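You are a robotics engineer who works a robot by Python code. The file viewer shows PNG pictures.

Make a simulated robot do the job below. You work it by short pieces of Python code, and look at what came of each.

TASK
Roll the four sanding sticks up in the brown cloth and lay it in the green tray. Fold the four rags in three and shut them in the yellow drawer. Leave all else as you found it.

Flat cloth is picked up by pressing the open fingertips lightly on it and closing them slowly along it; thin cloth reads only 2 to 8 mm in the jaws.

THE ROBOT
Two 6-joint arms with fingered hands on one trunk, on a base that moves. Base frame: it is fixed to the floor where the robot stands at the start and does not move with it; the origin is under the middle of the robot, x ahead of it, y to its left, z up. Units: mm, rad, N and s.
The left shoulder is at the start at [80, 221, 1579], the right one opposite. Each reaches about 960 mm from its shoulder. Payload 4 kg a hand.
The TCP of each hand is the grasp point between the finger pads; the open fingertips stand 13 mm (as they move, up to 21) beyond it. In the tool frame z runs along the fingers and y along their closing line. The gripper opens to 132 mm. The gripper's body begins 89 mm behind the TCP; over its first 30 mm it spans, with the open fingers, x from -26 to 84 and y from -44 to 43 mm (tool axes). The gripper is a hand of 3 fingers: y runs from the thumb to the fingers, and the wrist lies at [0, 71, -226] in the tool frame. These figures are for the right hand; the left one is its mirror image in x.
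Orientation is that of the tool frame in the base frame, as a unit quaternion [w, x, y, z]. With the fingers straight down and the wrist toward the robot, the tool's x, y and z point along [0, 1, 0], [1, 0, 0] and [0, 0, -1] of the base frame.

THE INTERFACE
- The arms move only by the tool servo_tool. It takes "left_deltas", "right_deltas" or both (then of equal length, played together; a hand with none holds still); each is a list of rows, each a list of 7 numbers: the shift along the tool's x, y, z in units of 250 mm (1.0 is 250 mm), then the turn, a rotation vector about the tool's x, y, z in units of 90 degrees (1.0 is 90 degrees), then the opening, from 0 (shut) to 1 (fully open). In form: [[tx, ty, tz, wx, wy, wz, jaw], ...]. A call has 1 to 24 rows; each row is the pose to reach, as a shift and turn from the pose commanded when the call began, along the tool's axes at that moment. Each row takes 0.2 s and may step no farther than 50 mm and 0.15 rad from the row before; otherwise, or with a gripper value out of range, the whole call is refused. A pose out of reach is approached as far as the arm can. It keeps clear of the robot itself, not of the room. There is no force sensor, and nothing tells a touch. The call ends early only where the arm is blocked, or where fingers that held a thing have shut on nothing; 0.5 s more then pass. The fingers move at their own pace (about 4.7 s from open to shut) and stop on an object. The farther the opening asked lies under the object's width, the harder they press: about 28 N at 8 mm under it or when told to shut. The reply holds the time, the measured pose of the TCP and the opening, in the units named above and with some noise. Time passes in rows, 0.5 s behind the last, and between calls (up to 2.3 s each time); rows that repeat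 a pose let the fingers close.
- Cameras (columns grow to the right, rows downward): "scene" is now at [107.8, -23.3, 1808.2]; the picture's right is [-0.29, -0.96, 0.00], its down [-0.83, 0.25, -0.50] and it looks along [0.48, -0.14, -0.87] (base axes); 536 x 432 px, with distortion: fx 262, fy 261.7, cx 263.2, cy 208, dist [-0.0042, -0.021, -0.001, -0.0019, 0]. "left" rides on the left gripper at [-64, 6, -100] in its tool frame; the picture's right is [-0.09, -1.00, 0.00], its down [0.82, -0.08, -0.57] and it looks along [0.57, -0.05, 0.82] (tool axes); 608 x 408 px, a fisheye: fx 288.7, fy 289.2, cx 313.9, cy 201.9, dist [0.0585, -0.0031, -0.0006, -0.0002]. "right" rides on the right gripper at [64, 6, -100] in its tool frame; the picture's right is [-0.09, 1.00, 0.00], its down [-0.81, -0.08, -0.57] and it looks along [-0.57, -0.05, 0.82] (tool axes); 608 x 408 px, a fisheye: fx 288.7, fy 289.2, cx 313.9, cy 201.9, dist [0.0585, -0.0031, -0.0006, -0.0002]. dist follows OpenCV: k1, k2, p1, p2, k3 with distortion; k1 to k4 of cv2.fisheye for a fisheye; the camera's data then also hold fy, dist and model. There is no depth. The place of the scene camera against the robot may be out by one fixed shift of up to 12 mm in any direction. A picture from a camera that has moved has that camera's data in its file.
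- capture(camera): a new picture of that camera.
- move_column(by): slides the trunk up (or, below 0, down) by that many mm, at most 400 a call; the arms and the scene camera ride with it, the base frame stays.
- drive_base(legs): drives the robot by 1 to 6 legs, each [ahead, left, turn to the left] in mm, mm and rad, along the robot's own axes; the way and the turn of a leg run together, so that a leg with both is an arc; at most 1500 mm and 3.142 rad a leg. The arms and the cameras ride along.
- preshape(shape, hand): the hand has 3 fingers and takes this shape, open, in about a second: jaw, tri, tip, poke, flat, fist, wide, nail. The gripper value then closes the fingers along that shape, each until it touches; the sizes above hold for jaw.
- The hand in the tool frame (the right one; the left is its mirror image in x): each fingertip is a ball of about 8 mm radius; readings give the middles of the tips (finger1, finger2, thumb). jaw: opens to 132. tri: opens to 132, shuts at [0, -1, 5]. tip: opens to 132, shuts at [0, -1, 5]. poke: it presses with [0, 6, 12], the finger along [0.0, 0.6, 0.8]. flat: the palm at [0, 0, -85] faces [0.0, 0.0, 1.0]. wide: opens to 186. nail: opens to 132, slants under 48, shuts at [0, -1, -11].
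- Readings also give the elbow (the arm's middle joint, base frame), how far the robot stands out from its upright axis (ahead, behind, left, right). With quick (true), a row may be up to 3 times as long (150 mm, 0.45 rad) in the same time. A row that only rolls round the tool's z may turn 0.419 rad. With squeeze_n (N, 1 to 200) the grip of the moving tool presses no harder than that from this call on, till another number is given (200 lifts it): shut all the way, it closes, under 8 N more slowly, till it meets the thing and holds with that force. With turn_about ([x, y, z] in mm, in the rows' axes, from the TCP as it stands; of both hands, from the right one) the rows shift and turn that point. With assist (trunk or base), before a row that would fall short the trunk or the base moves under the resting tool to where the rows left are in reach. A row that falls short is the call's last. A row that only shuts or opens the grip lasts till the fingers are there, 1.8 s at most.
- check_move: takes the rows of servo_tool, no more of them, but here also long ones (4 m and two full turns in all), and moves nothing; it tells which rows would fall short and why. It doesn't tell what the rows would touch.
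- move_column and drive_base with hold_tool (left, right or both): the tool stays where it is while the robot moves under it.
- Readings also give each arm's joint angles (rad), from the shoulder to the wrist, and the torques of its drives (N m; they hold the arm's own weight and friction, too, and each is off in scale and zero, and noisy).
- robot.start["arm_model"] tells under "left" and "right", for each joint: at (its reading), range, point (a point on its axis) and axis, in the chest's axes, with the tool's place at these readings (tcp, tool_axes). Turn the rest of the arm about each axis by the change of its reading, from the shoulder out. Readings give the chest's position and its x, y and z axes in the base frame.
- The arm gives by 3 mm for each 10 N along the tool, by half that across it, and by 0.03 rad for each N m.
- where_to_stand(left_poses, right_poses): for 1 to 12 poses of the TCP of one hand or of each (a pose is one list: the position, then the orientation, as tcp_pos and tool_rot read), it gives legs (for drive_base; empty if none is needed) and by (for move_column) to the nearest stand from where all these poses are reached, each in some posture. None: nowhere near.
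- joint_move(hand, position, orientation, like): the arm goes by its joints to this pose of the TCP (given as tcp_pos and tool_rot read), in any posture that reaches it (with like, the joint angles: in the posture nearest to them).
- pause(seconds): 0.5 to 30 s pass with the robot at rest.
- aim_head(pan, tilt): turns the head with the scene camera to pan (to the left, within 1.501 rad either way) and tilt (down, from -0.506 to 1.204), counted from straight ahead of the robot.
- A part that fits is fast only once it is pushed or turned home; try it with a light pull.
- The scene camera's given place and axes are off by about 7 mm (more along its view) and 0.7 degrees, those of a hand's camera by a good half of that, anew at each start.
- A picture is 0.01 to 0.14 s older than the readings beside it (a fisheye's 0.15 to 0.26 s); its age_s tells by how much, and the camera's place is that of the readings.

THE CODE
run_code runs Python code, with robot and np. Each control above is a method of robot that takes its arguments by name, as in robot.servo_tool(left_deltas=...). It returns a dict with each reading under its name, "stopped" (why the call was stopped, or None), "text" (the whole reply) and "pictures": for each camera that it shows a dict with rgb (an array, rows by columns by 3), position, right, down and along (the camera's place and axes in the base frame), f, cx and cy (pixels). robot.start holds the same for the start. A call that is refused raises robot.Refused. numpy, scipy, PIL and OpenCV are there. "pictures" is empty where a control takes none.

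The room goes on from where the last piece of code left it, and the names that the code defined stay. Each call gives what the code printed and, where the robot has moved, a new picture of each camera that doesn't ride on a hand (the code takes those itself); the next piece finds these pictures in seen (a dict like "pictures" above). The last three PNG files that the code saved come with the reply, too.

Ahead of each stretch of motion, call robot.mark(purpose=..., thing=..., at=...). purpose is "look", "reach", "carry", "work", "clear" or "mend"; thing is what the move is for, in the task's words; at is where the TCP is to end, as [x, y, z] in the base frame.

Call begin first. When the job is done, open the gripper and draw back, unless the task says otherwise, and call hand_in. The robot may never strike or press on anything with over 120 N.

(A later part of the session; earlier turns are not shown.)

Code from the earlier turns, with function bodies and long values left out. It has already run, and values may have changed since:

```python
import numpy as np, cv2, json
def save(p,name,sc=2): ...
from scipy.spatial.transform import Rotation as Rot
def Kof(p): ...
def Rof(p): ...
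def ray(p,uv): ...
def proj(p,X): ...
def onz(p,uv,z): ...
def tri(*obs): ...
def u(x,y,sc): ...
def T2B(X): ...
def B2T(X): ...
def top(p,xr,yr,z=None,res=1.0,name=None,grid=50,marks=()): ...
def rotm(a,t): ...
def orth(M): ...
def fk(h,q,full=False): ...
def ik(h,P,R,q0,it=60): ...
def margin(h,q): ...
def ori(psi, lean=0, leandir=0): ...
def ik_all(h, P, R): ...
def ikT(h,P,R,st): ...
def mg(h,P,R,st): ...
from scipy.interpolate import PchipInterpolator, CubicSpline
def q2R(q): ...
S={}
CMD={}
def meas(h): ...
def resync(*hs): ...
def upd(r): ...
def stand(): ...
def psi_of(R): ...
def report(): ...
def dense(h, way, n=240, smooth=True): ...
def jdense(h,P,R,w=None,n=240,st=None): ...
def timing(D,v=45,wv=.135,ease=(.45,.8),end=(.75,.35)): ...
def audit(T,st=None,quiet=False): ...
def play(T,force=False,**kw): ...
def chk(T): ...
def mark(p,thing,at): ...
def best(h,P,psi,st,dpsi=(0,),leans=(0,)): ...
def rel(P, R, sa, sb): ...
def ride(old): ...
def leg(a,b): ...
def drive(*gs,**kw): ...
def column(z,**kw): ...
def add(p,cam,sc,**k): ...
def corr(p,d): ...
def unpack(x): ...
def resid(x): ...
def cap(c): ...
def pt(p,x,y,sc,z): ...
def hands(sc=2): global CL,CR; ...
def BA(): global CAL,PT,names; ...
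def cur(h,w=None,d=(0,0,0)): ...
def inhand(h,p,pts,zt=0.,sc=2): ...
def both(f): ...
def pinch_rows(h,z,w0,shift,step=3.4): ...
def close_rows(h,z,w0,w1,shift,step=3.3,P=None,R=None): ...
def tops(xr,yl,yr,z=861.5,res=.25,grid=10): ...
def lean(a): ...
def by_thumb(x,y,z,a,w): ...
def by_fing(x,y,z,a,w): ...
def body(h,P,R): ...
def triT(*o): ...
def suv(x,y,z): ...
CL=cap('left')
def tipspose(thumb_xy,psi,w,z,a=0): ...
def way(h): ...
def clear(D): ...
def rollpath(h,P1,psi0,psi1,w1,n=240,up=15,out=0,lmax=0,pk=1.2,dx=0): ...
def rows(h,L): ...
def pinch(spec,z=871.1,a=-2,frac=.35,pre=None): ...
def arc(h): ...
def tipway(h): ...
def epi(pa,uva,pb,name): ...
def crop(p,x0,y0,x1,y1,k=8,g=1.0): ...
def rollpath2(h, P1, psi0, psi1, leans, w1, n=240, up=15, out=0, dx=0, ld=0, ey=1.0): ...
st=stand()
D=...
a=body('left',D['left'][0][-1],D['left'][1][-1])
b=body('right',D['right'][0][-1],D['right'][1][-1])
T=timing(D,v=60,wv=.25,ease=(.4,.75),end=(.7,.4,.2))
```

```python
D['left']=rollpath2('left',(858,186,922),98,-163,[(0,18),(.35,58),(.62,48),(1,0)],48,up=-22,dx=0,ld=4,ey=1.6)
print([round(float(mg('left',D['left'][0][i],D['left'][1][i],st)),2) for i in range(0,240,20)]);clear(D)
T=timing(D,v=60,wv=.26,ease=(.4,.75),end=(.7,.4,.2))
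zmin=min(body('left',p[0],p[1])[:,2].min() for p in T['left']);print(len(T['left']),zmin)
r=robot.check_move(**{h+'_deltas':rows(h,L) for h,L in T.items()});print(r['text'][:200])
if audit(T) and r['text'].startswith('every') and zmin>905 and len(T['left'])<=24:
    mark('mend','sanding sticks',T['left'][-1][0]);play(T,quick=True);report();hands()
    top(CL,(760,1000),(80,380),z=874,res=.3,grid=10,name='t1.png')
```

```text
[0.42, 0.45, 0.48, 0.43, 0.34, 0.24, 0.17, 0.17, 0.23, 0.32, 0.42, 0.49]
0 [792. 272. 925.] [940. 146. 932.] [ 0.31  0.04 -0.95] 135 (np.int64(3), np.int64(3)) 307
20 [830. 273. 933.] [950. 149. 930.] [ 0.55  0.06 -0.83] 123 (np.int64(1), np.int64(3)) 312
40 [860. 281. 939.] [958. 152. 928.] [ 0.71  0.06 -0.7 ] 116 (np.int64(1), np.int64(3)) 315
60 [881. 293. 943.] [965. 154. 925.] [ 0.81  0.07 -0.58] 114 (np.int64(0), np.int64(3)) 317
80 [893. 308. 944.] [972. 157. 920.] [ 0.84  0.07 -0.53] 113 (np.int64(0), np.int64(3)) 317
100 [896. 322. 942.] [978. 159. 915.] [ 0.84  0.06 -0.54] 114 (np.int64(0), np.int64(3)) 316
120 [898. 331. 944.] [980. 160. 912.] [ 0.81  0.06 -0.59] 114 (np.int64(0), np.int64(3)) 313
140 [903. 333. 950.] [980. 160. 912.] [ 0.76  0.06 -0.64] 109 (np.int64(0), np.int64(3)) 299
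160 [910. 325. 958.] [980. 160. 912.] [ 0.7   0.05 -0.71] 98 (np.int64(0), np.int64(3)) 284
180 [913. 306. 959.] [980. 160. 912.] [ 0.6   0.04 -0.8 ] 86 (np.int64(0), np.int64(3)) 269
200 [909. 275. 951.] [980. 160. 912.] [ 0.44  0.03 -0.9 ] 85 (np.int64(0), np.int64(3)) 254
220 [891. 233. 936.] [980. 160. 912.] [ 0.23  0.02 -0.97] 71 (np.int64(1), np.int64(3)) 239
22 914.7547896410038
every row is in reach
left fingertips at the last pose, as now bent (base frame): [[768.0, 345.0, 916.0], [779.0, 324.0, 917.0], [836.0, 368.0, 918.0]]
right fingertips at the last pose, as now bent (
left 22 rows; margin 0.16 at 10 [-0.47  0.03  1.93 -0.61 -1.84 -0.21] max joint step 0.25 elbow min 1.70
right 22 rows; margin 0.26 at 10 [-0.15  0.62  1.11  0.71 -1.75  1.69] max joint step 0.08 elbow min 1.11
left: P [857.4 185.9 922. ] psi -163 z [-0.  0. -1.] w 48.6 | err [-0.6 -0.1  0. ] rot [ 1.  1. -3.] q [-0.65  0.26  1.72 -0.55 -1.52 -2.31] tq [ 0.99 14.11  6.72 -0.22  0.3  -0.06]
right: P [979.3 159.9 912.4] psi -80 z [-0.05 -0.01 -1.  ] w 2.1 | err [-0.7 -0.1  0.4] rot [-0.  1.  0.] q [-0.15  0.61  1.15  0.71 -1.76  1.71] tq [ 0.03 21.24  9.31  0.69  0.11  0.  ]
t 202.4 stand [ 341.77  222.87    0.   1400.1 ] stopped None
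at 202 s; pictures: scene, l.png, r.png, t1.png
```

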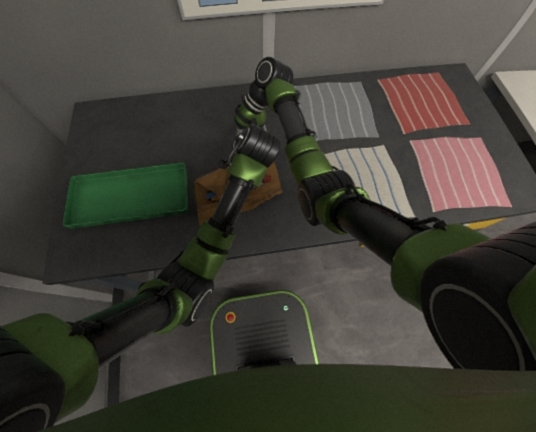

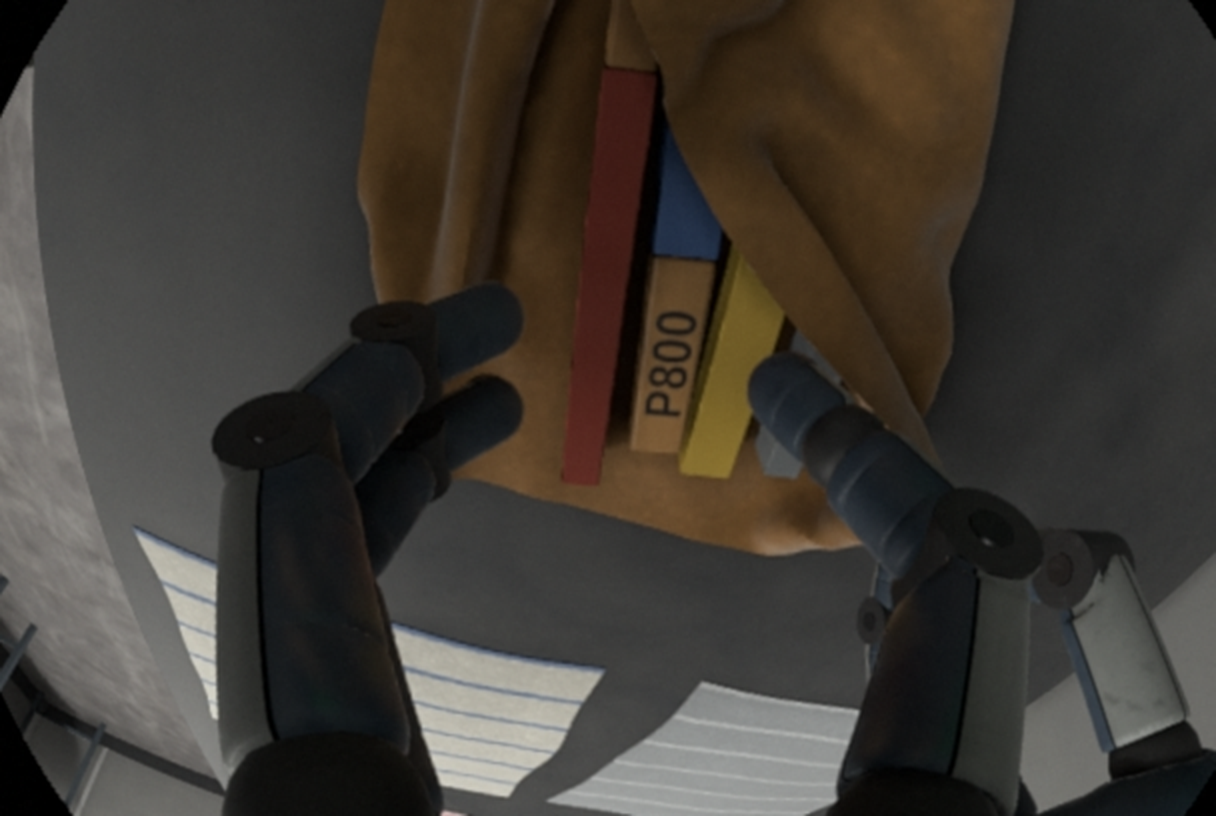

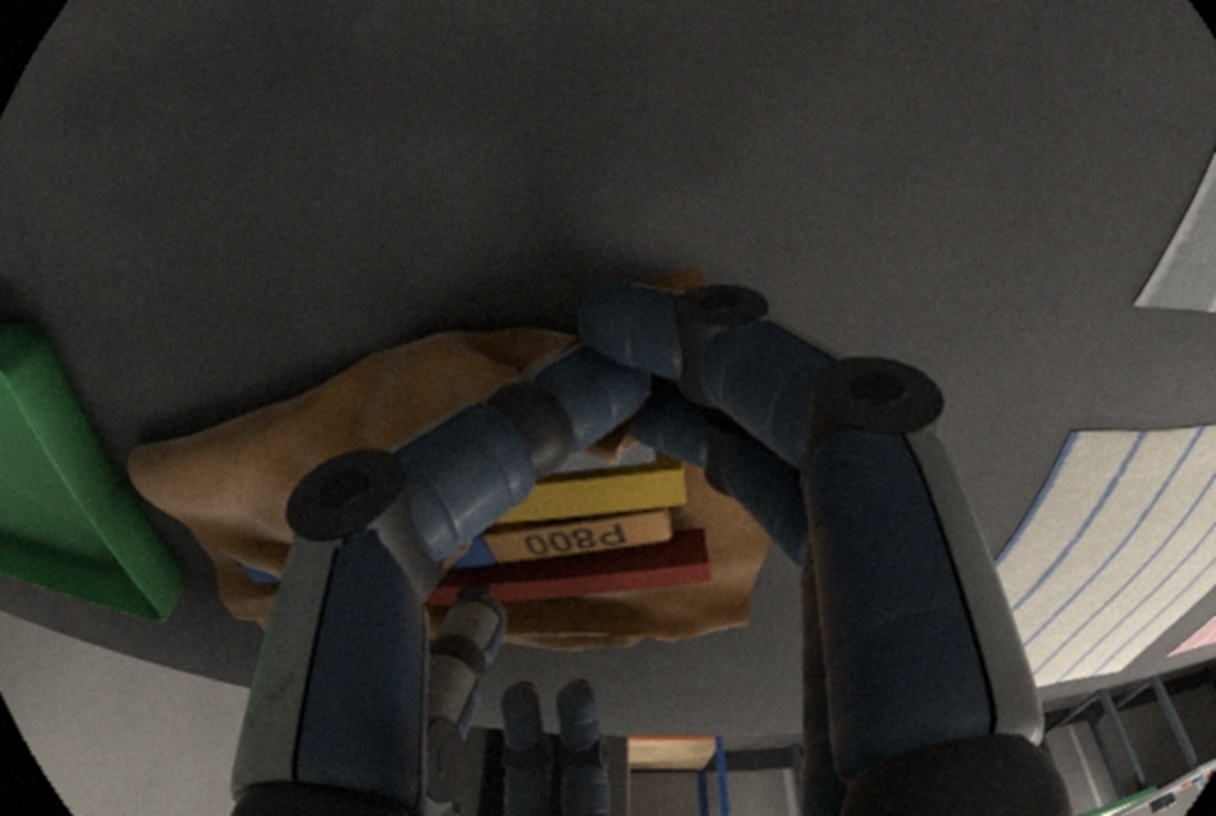

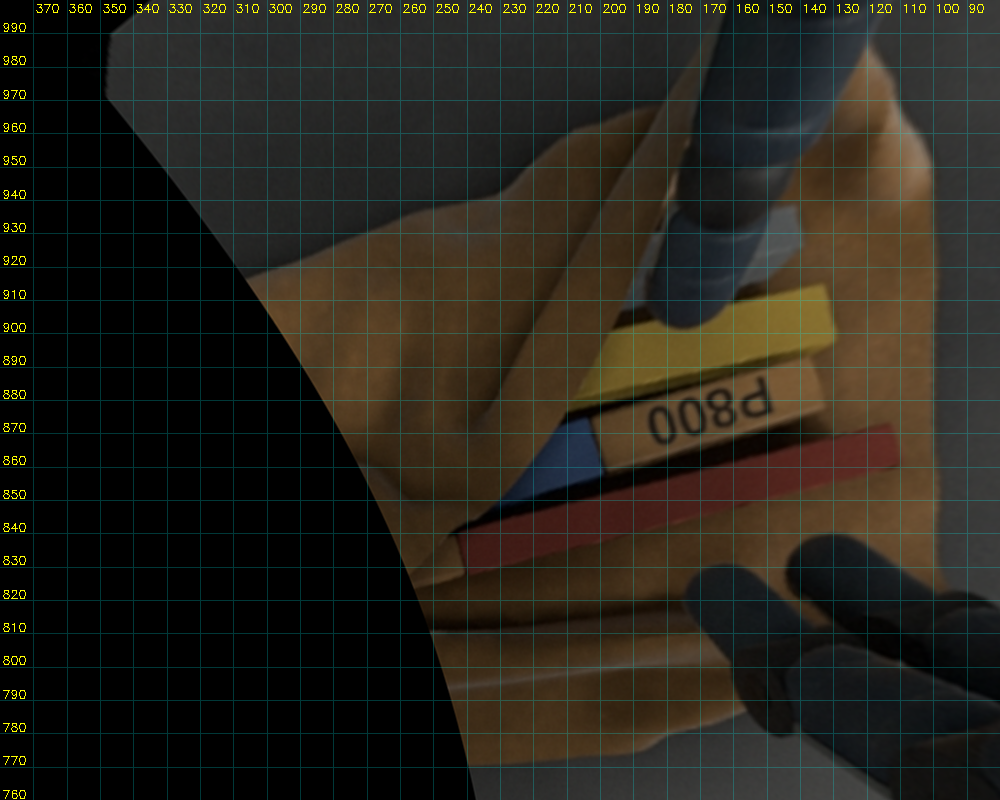

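```python
n=np.array([.956,.292]);th=np.array([868,198.])
h='left';tp=lambda xy,w,z,a=0:tipspose(xy,197,w,z,a)
D=dense(h,[tp(th,40,897),tp(th,40,889)])
L=timing({h:D},v=18,ease=(.6,),end=(.5,))[h]+[tp(th,40,886.2)]+[tp(th-n*d,40,886.2) for d in(1,5,10,15,19,21)]+[tp(th-n*21,40,890),tp(th-n*15,38,893)]
mark('mend','sanding sticks',L[-1][0]);play({h:L});report();hands()
top(CL,(760,1000),(80,380),z=874,res=.3,grid=10,name='t1.png')
```

```text
left: P [826.2 185.4 892.9] psi -163 z [-0.  0. -1.] w 36.9 | err [-1.1 -0.2 -0.1] rot [ 1.  1. -3.] q [-0.69  0.18  1.74 -0.57 -1.5  -2.24] tq [ 0.49 12.78  7.08 -0.24  0.31 -0.04]
right: P [979.6 159.7 912.5] psi -80 z [-0.05 -0.01 -1.  ] w 2.1 | err [-0.4 -0.3  0.5] rot [-0.  1.  0.] q [-0.15  0.61  1.14  0.71 -1.76  1.71] tq [ 0.27 20.79  9.69  0.76  0.12  0.04]
t 205.5 stand [ 341.77  222.87    0.   1400.1 ] stopped None
at 206 s; pictures: scene, l.png, r.png, t1.png
```

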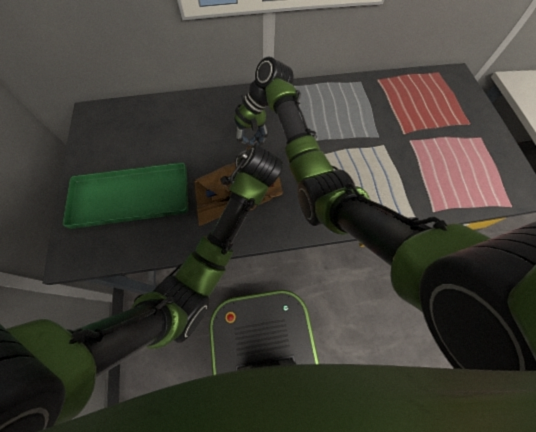

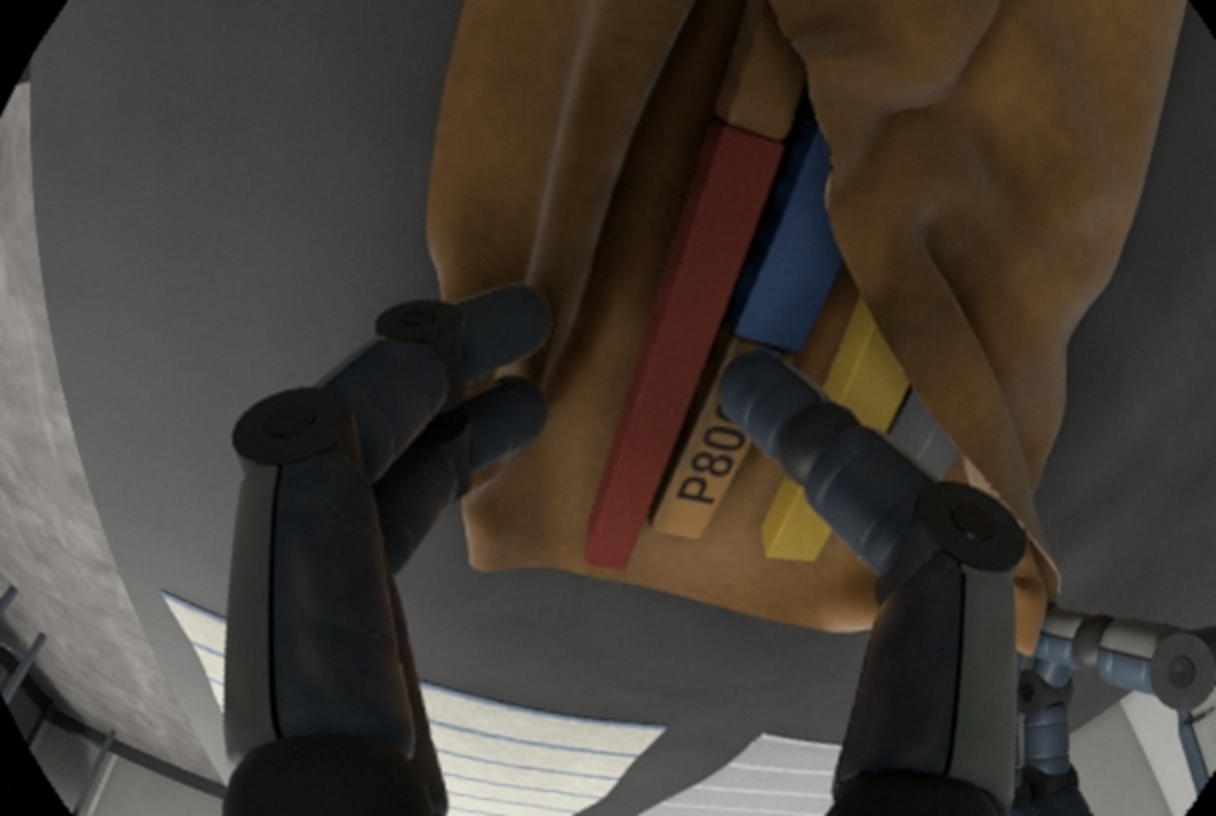

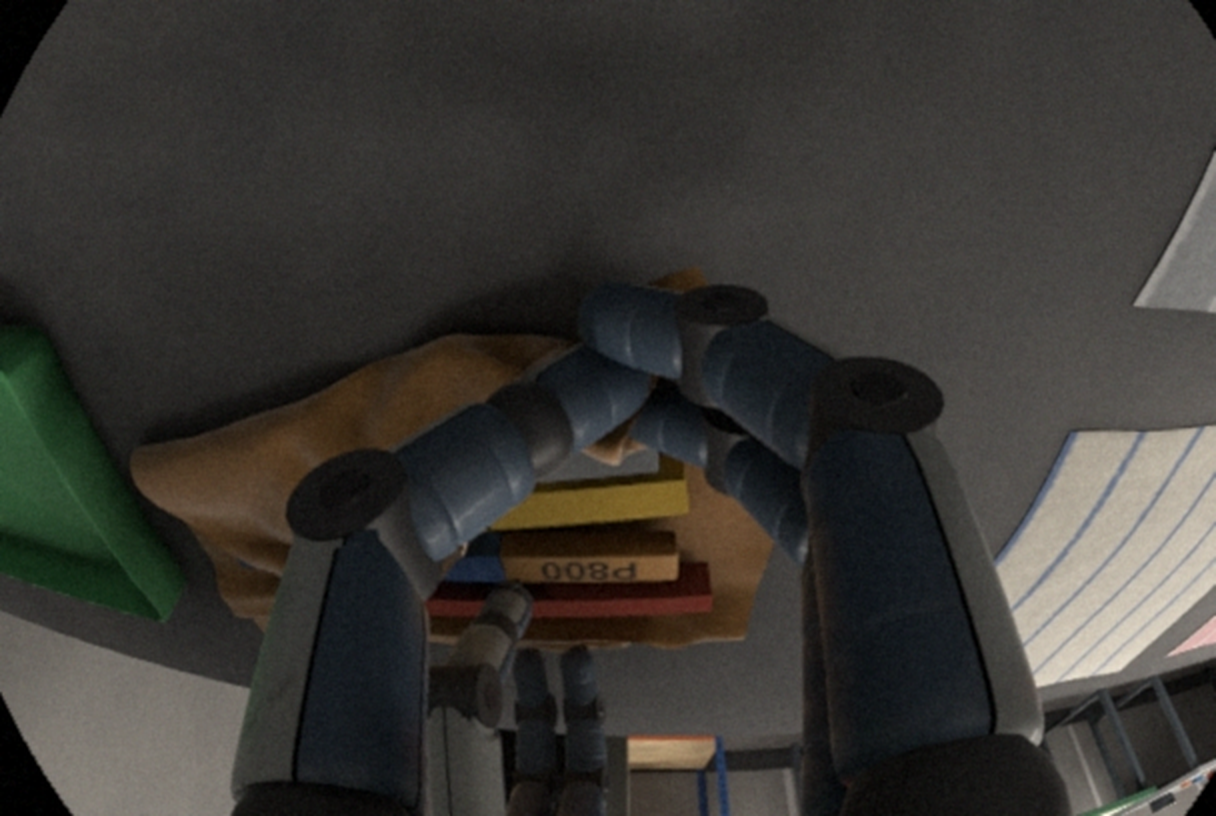

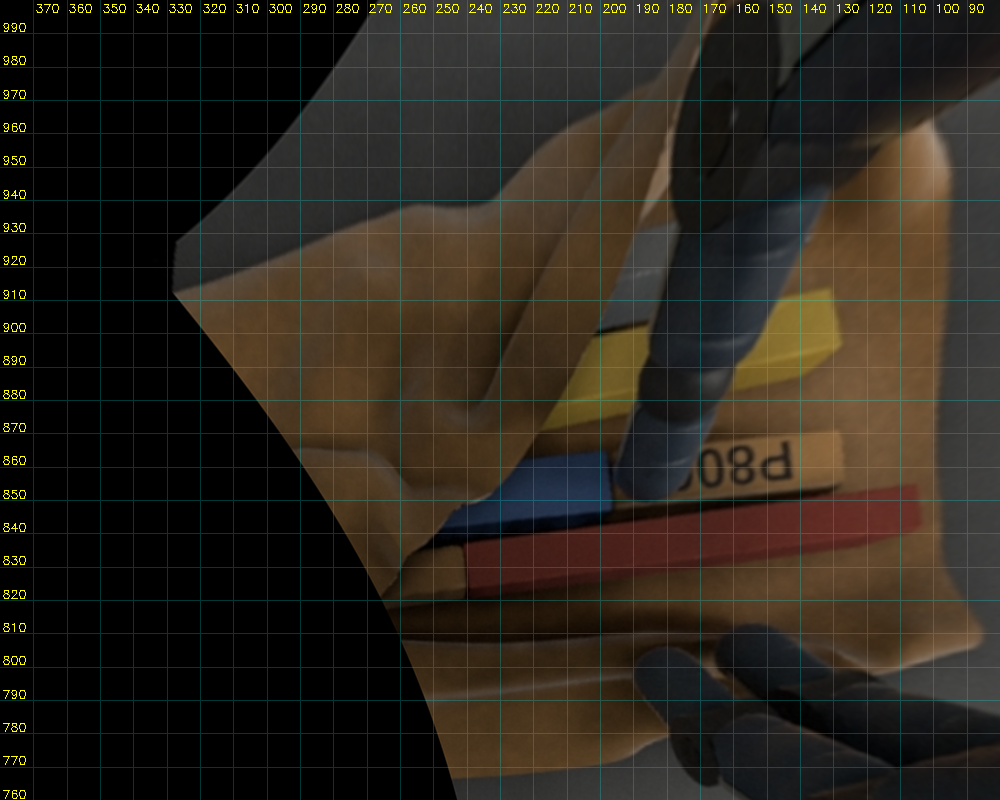

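```python
tq=lambda xy,w,z,ps=188:tipspose(xy,ps,w,z,0)
L=timing({h:dense(h,[tq((875.5,178),40,892)])},v=12,ease=(.6,),end=(.6,))[h]
L+=[tq((875.5,178),40,884),tq((875.5,178),40,878),tq((875.5,178),40,876.3),tq((879,182),44,876.3),tq((883,189),49,876.3),tq((886,196),54,876.3),tq((887.5,200),56,876.3)]
mark('mend','sanding sticks',L[-1][0]);play({h:L});report();hands()
top(CL,(760,1000),(80,380),z=874,res=.3,grid=10,name='t1.png')
```

```text
left: P [850.6 194.5 876.1] psi -172 z [ 0.01  0.   -1.  ] w 54.9 | err [-0.8 -0.4 -0.2] rot [ 3. -6.  4.] q [-0.63  0.18  1.69 -0.48 -1.35 -2.39] tq [ 1.06 11.82  7.47 -0.24  0.36 -0.06]
right: P [979.5 159.8 912.5] psi -80 z [-0.05 -0.01 -1.  ] w 2.1 | err [-0.5 -0.2  0.5] rot [-0.  1.  0.] q [-0.15  0.61  1.15  0.71 -1.76  1.71] tq [-0.16 21.51  9.07  0.7   0.1  -0.04]
t 207.9 stand [ 341.6   223.01    0.   1400.1 ] stopped None
at 208 s; pictures: scene, l.png, r.png, t1.png
```

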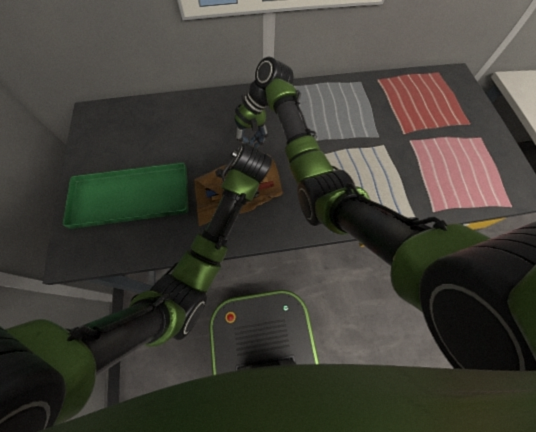

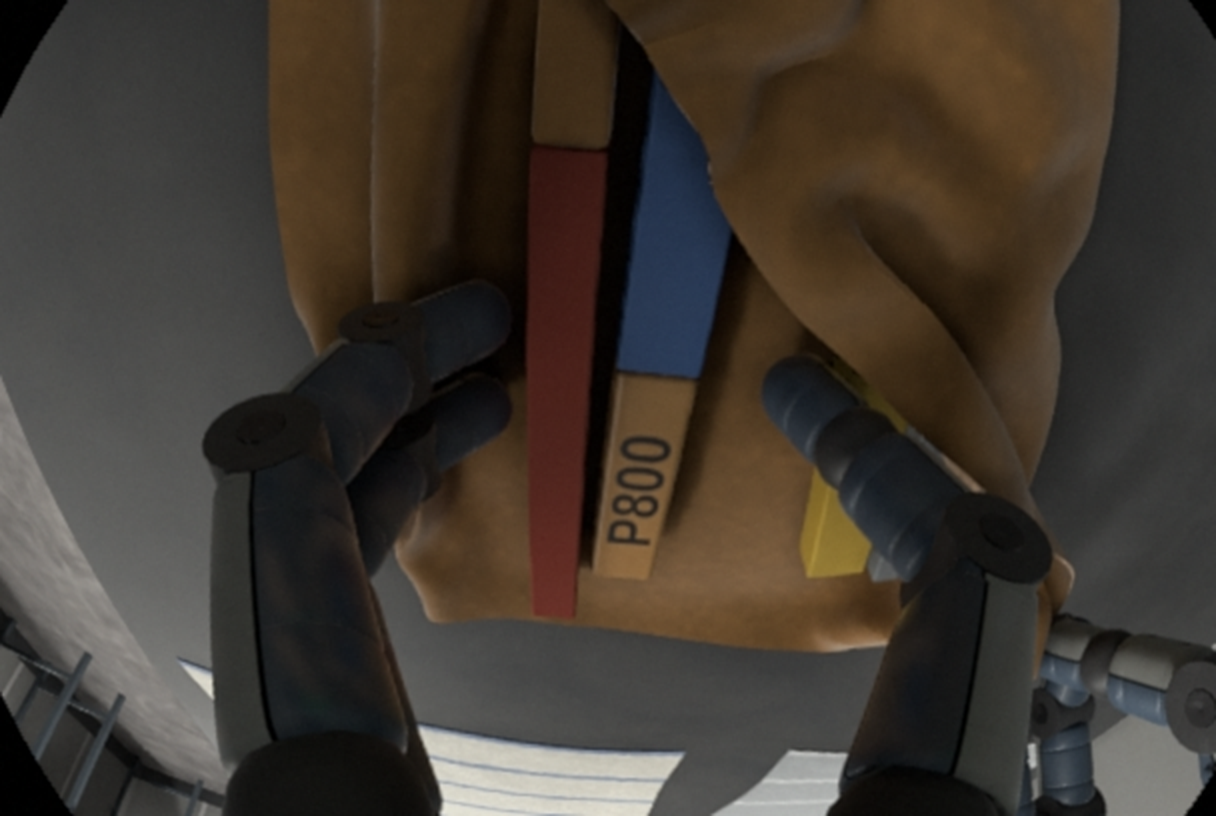

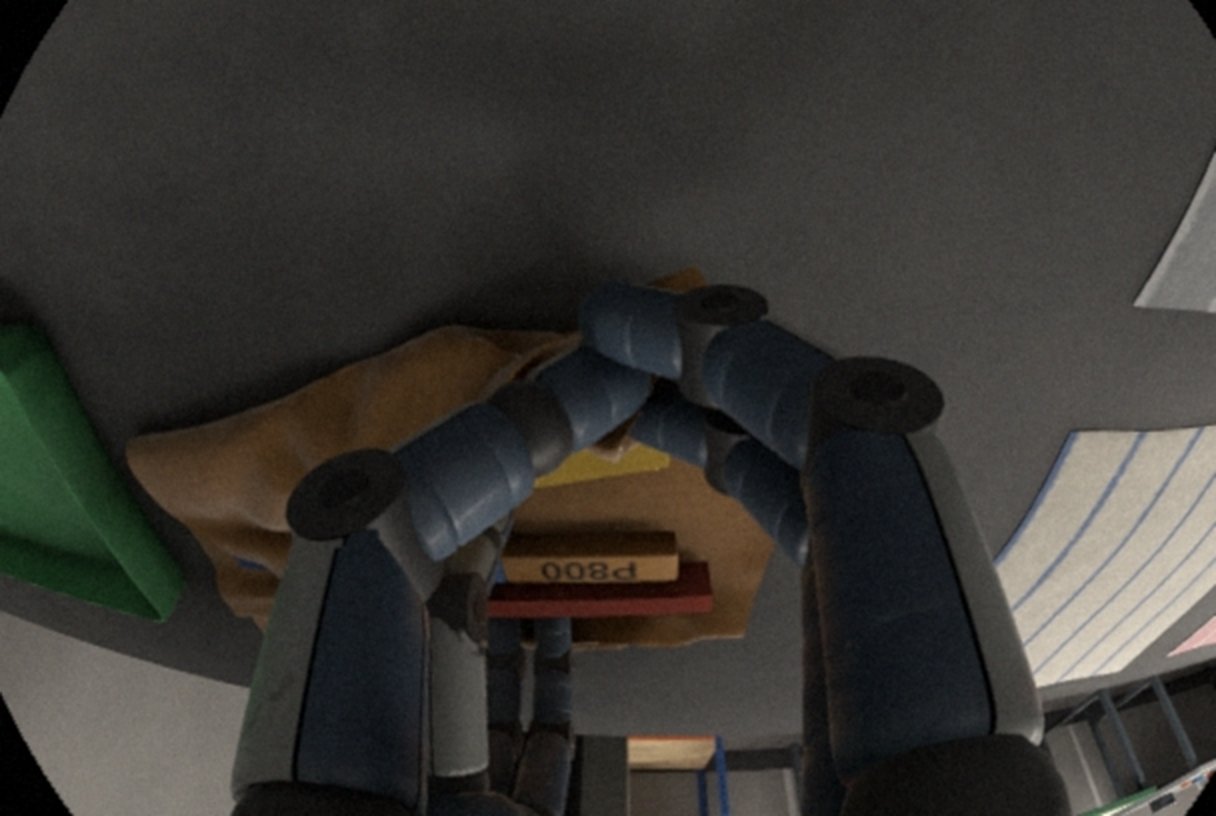

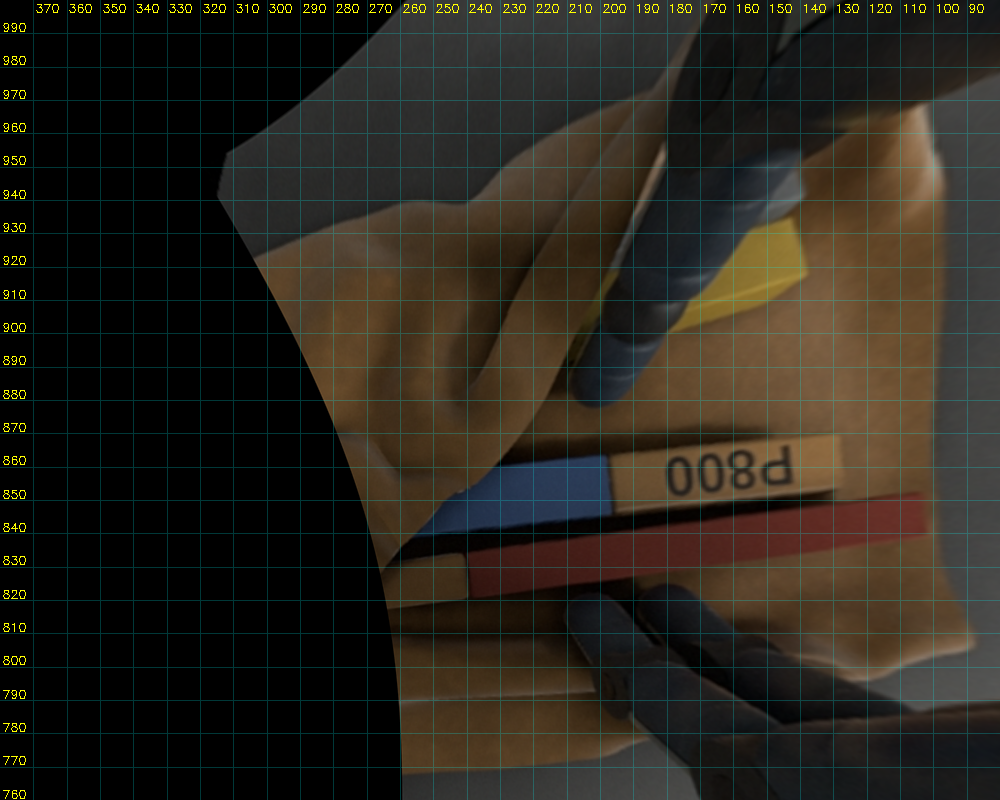

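```python
P0,R0,_=CMD[h];n=np.array([np.cos(np.radians(8)),np.sin(np.radians(8)),0])
L=[(P0-n*d+[0,0,-.5],R0,w) for d,w in((2.5,50),(5,45),(5.5,39),(5.5,33),(5.5,28),(5.5,24),(5.5,24))]
play({h:L},squeeze_n=25);report()
if 27<S['left_grip_width']*1<33 or 27<S['left_grip_width']*132<33:
    P1=L[-1][0];play({h:[(P1+[0,0,z],R0,24) for z in(3,9,16,21)]});report()
hands();top(CL,(760,1000),(80,380),z=874,res=.3,grid=10,name='t1.png')
```

```text
STOPPED stopped in row 2 (left hand): the held thing left the tool; the commanded pose is now the measured one
left: P [846.3 194.2 876. ] psi -172 z [ 0.01  0.   -1.  ] w 45.0 | err [0.4 0.1 0.2] rot [ 3. -6.  4.] q [-0.63  0.17  1.7  -0.49 -1.35 -2.39] tq [ 0.32 11.93  7.52 -0.22  0.41  0.  ]
right: P [979.5 159.8 912.5] psi -80 z [-0.05 -0.01 -1.  ] w 2.1 | err [-0.5 -0.2  0.5] rot [-0.  1.  0.] q [-0.15  0.61  1.15  0.71 -1.76  1.71] tq [-0.01 21.59  9.28  0.75  0.12 -0.06]
t 209.4 stand [ 341.7   222.99    0.   1400.1 ] stopped stopped in row 2 (left hand): the held thing left the tool; the commanded pose is now the measured one
Traceback (most recent call last):
  File "code92", line 3, in <module>
    play({h:L},squeeze_n=25);report()
    ~~~~^^^^^^^^^^^^^^^^^^^^
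  File "code9", line 74, in play
    if r['stopped']: print('STOPPED',r['stopped']);report();raise RuntimeError('stopped')
                                                            ^^^^^^^^^^^^^^^^^^^^^^^^^^^^^
RuntimeError: stopped
at 209 s; pictures: scene
```

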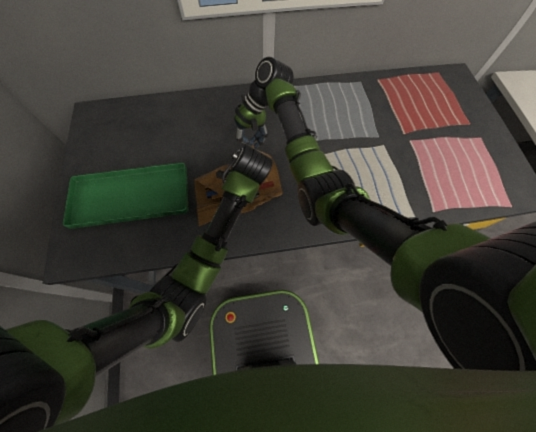

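```python
def play(T,force=False,soft=False,**kw):
    if not audit(T,quiet=True) and not force: raise RuntimeError('audit')
    N=len(next(iter(T.values())));k=int(np.ceil(N/24));cut=np.linspace(0,N,k+1).round().astype(int)
    for a,b in zip(cut[:-1],cut[1:]):
        r=upd(robot.servo_tool(**{h+'_deltas':rows(h,L[a:b]) for h,L in T.items()},**kw))
        if r['stopped']:
            import re;m=re.search(r'row (\d+)',r['stopped']);i=a+int(m.group(1))-1 if m else b-1
            for h,L in T.items(): CMD[h][2]=L[i][2]
            resync(*T.keys());print('STOPPED',r['stopped'])
            if soft and 'left the tool' in r['stopped']:
                return play({h:L[i+1:] for h,L in T.items()},force,soft,**kw) if i+1<N else r
            report();raise RuntimeError('stopped')
        for h,L in T.items(): CMD[h]=[np.array(L[b-1][0]),L[b-1][1],L[b-1][2]]
    return r
resync('left');CMD['left'][2]=45
play({h:L[2:]},soft=True);report();wd=S['left_grip_width'];print(wd)
if 27<wd<33 or 27<wd*132<33:
    P1=L[-1][0];play({h:[(P1+[0,0,z],R0,24) for z in(3,9,16,21)]});report()
hands();top(CL,(760,1000),(80,380),z=874,res=.3,grid=10,name='t1.png')
```

```text
left: P [846.3 194.3 875.9] psi -172 z [ 0.01  0.   -1.  ] w 31.5 | err [0.4 0.2 0.1] rot [ 3. -6.  4.] q [-0.63  0.17  1.7  -0.49 -1.35 -2.39] tq [ 0.36 12.44  7.56 -0.25  0.42  0.02]
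right: P [979.5 159.8 912.5] psi -80 z [-0.05 -0.01 -1.  ] w 2.1 | err [-0.5 -0.2  0.5] rot [-0.  1.  0.] q [-0.15  0.61  1.15  0.71 -1.76  1.71] tq [ 0.21 21.1   9.42  0.72  0.11 -0.11]
t 215.9 stand [ 341.7   222.99    0.   1400.1 ] stopped None
31.5
left: P [846.2 193.9 896.4] psi -172 z [ 0.01  0.   -1.  ] w 31.5 | err [ 0.3 -0.2 -0.4] rot [ 1. -7.  4.] q [-0.64  0.18  1.75 -0.48 -1.4  -2.41] tq [ 0.1  13.27  7.89 -0.26  0.38 -0.07]
right: P [979.6 159.8 912.4] psi -80 z [-0.05 -0.01 -1.  ] w 2.1 | err [-0.4 -0.2  0.4] rot [-0.  1.  0.] q [-0.15  0.61  1.15  0.71 -1.76  1.71] tq [-0.05 21.34  9.44  0.68  0.13 -0.02]
t 217.4 stand [ 341.7   222.99    0.   1400.1 ] stopped None
at 218 s; pictures: scene, l.png, r.png, t1.png
```

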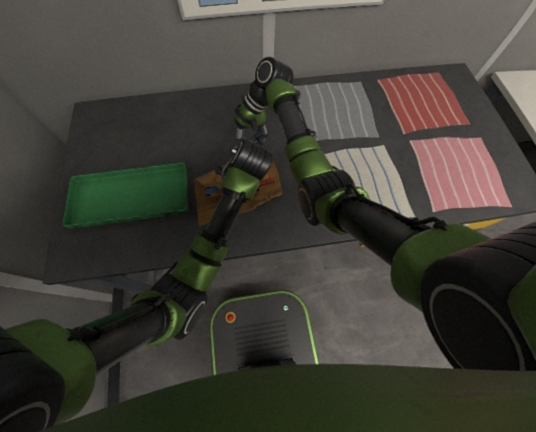

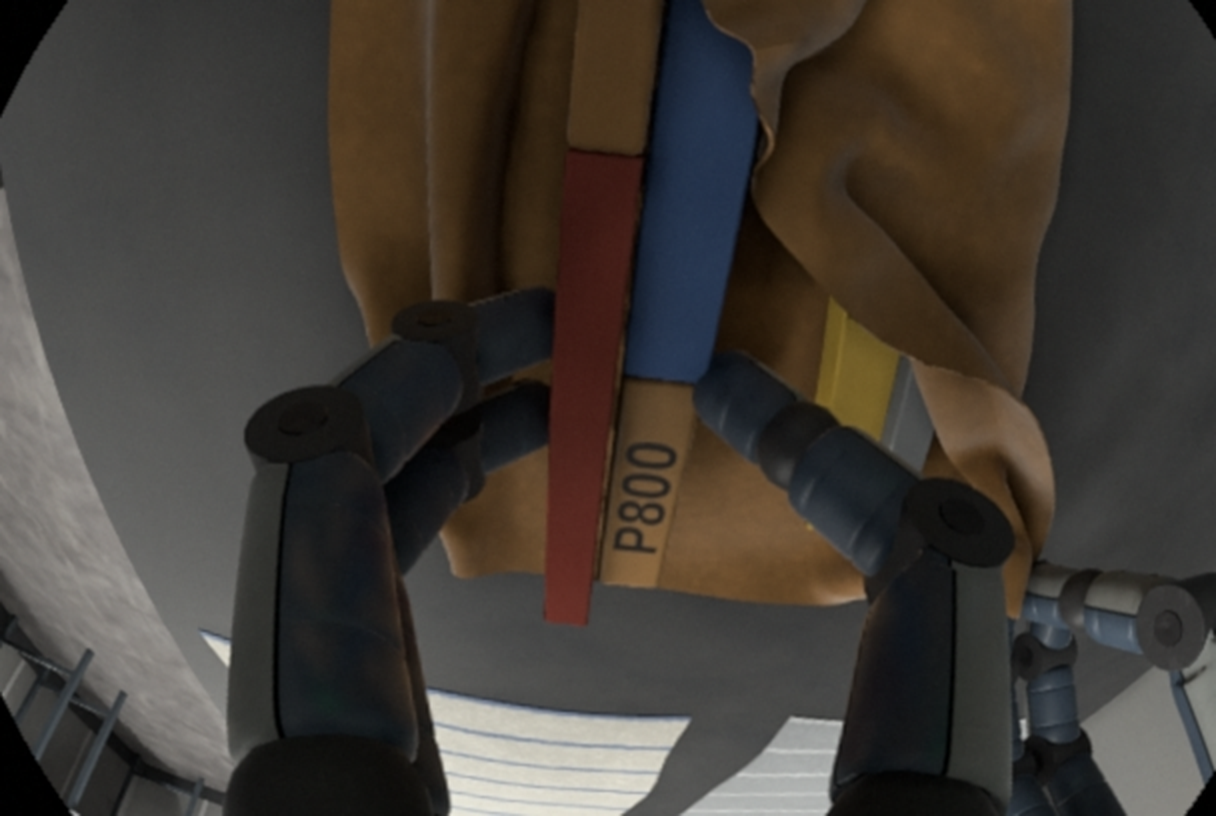

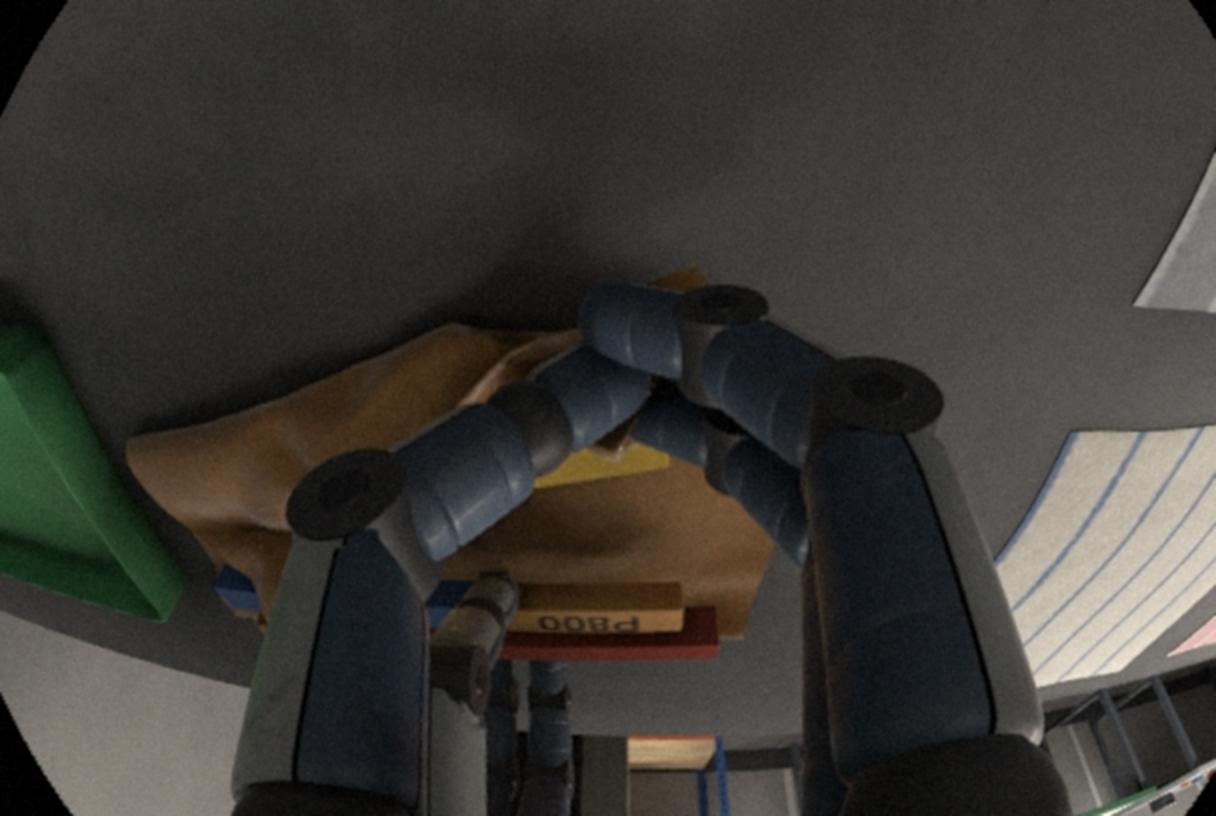

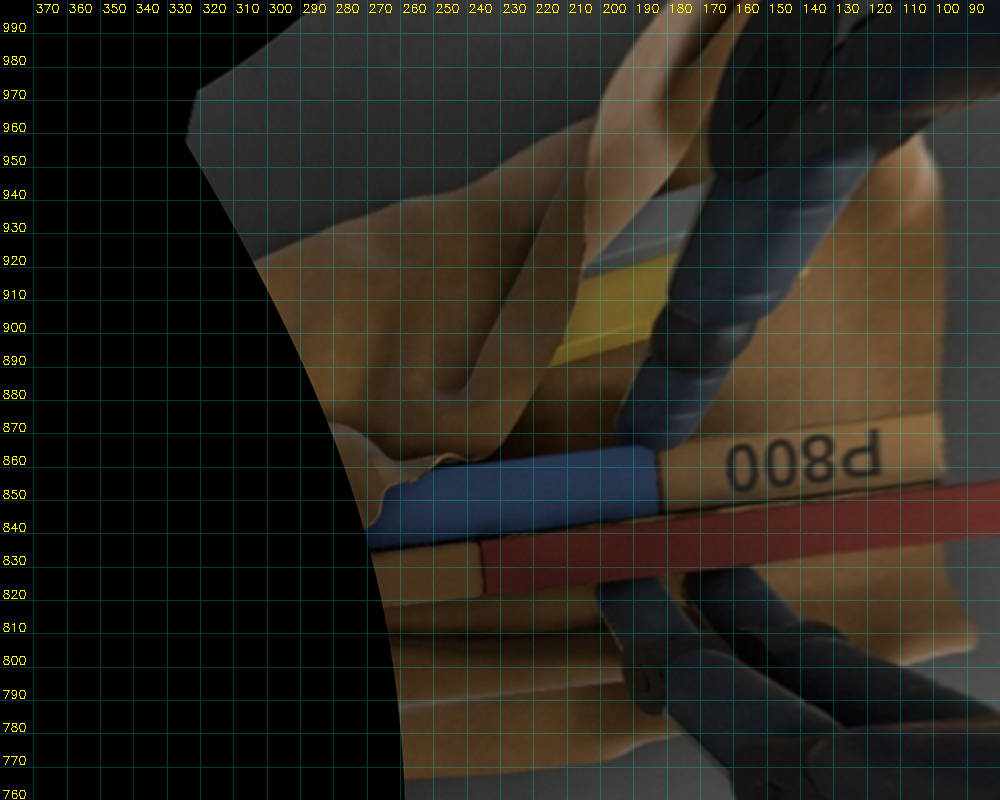

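```python
Rr=rotm([np.cos(np.radians(12)),np.sin(np.radians(12)),0],np.radians(38))@ori(-78,0,0)
print(np.round(Rr[:,2],2))
D={'right':dense('right',[([972,150,930],Rr,0,1),(None,None,None,1.6)]),
   'left':dense('left',[([850,195,905],None,None,.55),([885,201,909],ori(193),None,1.15),([913,207,903],ori(198),None,1.6)])}
clear(D);T=timing(D,v=14,wv=.145,ease=(.6,),end=(.7,.4));audit(T)
a=body('left',np.array([913,207,889]),ori(198));b=body('right',D['right'][0][-1],Rr);print(np.round(a),np.round(b),np.linalg.norm(a[:,None]-b[None],axis=2).min())
```

```text
[-0.13  0.6  -0.79]
0 [846. 194. 897.] [980. 160. 912.] [ 0. -0. -1.] 75 (np.int64(3), np.int64(3)) 247
20 [846. 194. 899.] [978. 158. 916.] [ 0. -0. -1.] 74 (np.int64(3), np.int64(3)) 256
40 [847. 194. 901.] [977. 156. 919.] [ 0. -0. -1.] 74 (np.int64(3), np.int64(3)) 266
60 [848. 195. 903.] [975. 154. 923.] [ 0. -0. -1.] 73 (np.int64(3), np.int64(1)) 276
80 [850. 195. 905.] [974. 153. 925.] [ 0. -0. -1.] 70 (np.int64(3), np.int64(1)) 287
100 [853. 196. 906.] [973. 151. 928.] [ 0. -0. -1.] 66 (np.int64(3), np.int64(1)) 297
120 [861. 197. 907.] [972. 151. 929.] [ 0. -0. -1.] 60 (np.int64(3), np.int64(1)) 304
140 [870. 198. 908.] [972. 150. 930.] [ 0. -0. -1.] 54 (np.int64(3), np.int64(1)) 311
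160 [880. 200. 909.] [972. 150. 930.] [ 0. -0. -1.] 49 (np.int64(3), np.int64(1)) 311
180 [888. 202. 909.] [972. 150. 930.] [ 0. -0. -1.] 47 (np.int64(3), np.int64(1)) 305
200 [897. 203. 908.] [972. 150. 930.] [ 0. -0. -1.] 46 (np.int64(3), np.int64(1)) 300
220 [905. 205. 906.] [972. 150. 930.] [ 0. -0. -1.] 46 (np.int64(3), np.int64(1)) 294
right 9 rows; margin 0.18 at 5 [ 0.07  0.65  0.85  1.34 -1.83  1.44] max joint step 0.14 elbow min 0.85
left 9 rows; margin 0.57 at 2 [-0.62  0.2   1.74 -0.47 -1.42 -2.43] max joint step 0.05 elbow min 1.53
[[ 884.  198.  884.]
 [ 942.  216.  884.]
 [ 861.  190.  934.]
 [ 965.  224.  934.]
 [ 886.  272.  989.]
 [ 913.  207.  999.]
 [ 845.  185. 1115.]] [[ 976.  130.  908.]
 [ 966.  176.  945.]
 [ 987.   81.  932.]
 [ 969.  165.  999.]
 [1054.  100. 1005.]
 [ 986.   84. 1017.]
 [1013.  -41. 1064.]] 49.018980255152556
at 218 s; pictures: none, as the robot has not moved
```

```python
mark('mend','sanding sticks',T['left'][-1][0]);play(T);report();hands();top(CL,(800,1040),(80,380),z=874,res=.3,grid=10,name='t1.png')
```

```text
left: P [912.9 207.  903. ] psi -162 z [-0.  0. -1.] w 31.5 | err [-0.1  0.   0. ] rot [3. 0. 0.] q [-0.55  0.34  1.55 -0.52 -1.41 -2.33] tq [ 0.1  15.12  7.78 -0.34  0.45 -0.02]
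right: P [972.  149.3 930. ] psi -78 z [-0.12  0.6  -0.79] w 1.8 | err [-0.  -0.7  0. ] rot [ 0. -3. -1.] q [ 0.07  0.63  0.89  1.34 -1.83  1.46] tq [ 0.25 21.72  9.09  1.29  0.01  0.02]
t 221.5 stand [ 342.11  222.5     0.   1400.1 ] stopped None
at 223 s; pictures: scene, l.png, r.png, t1.png
```

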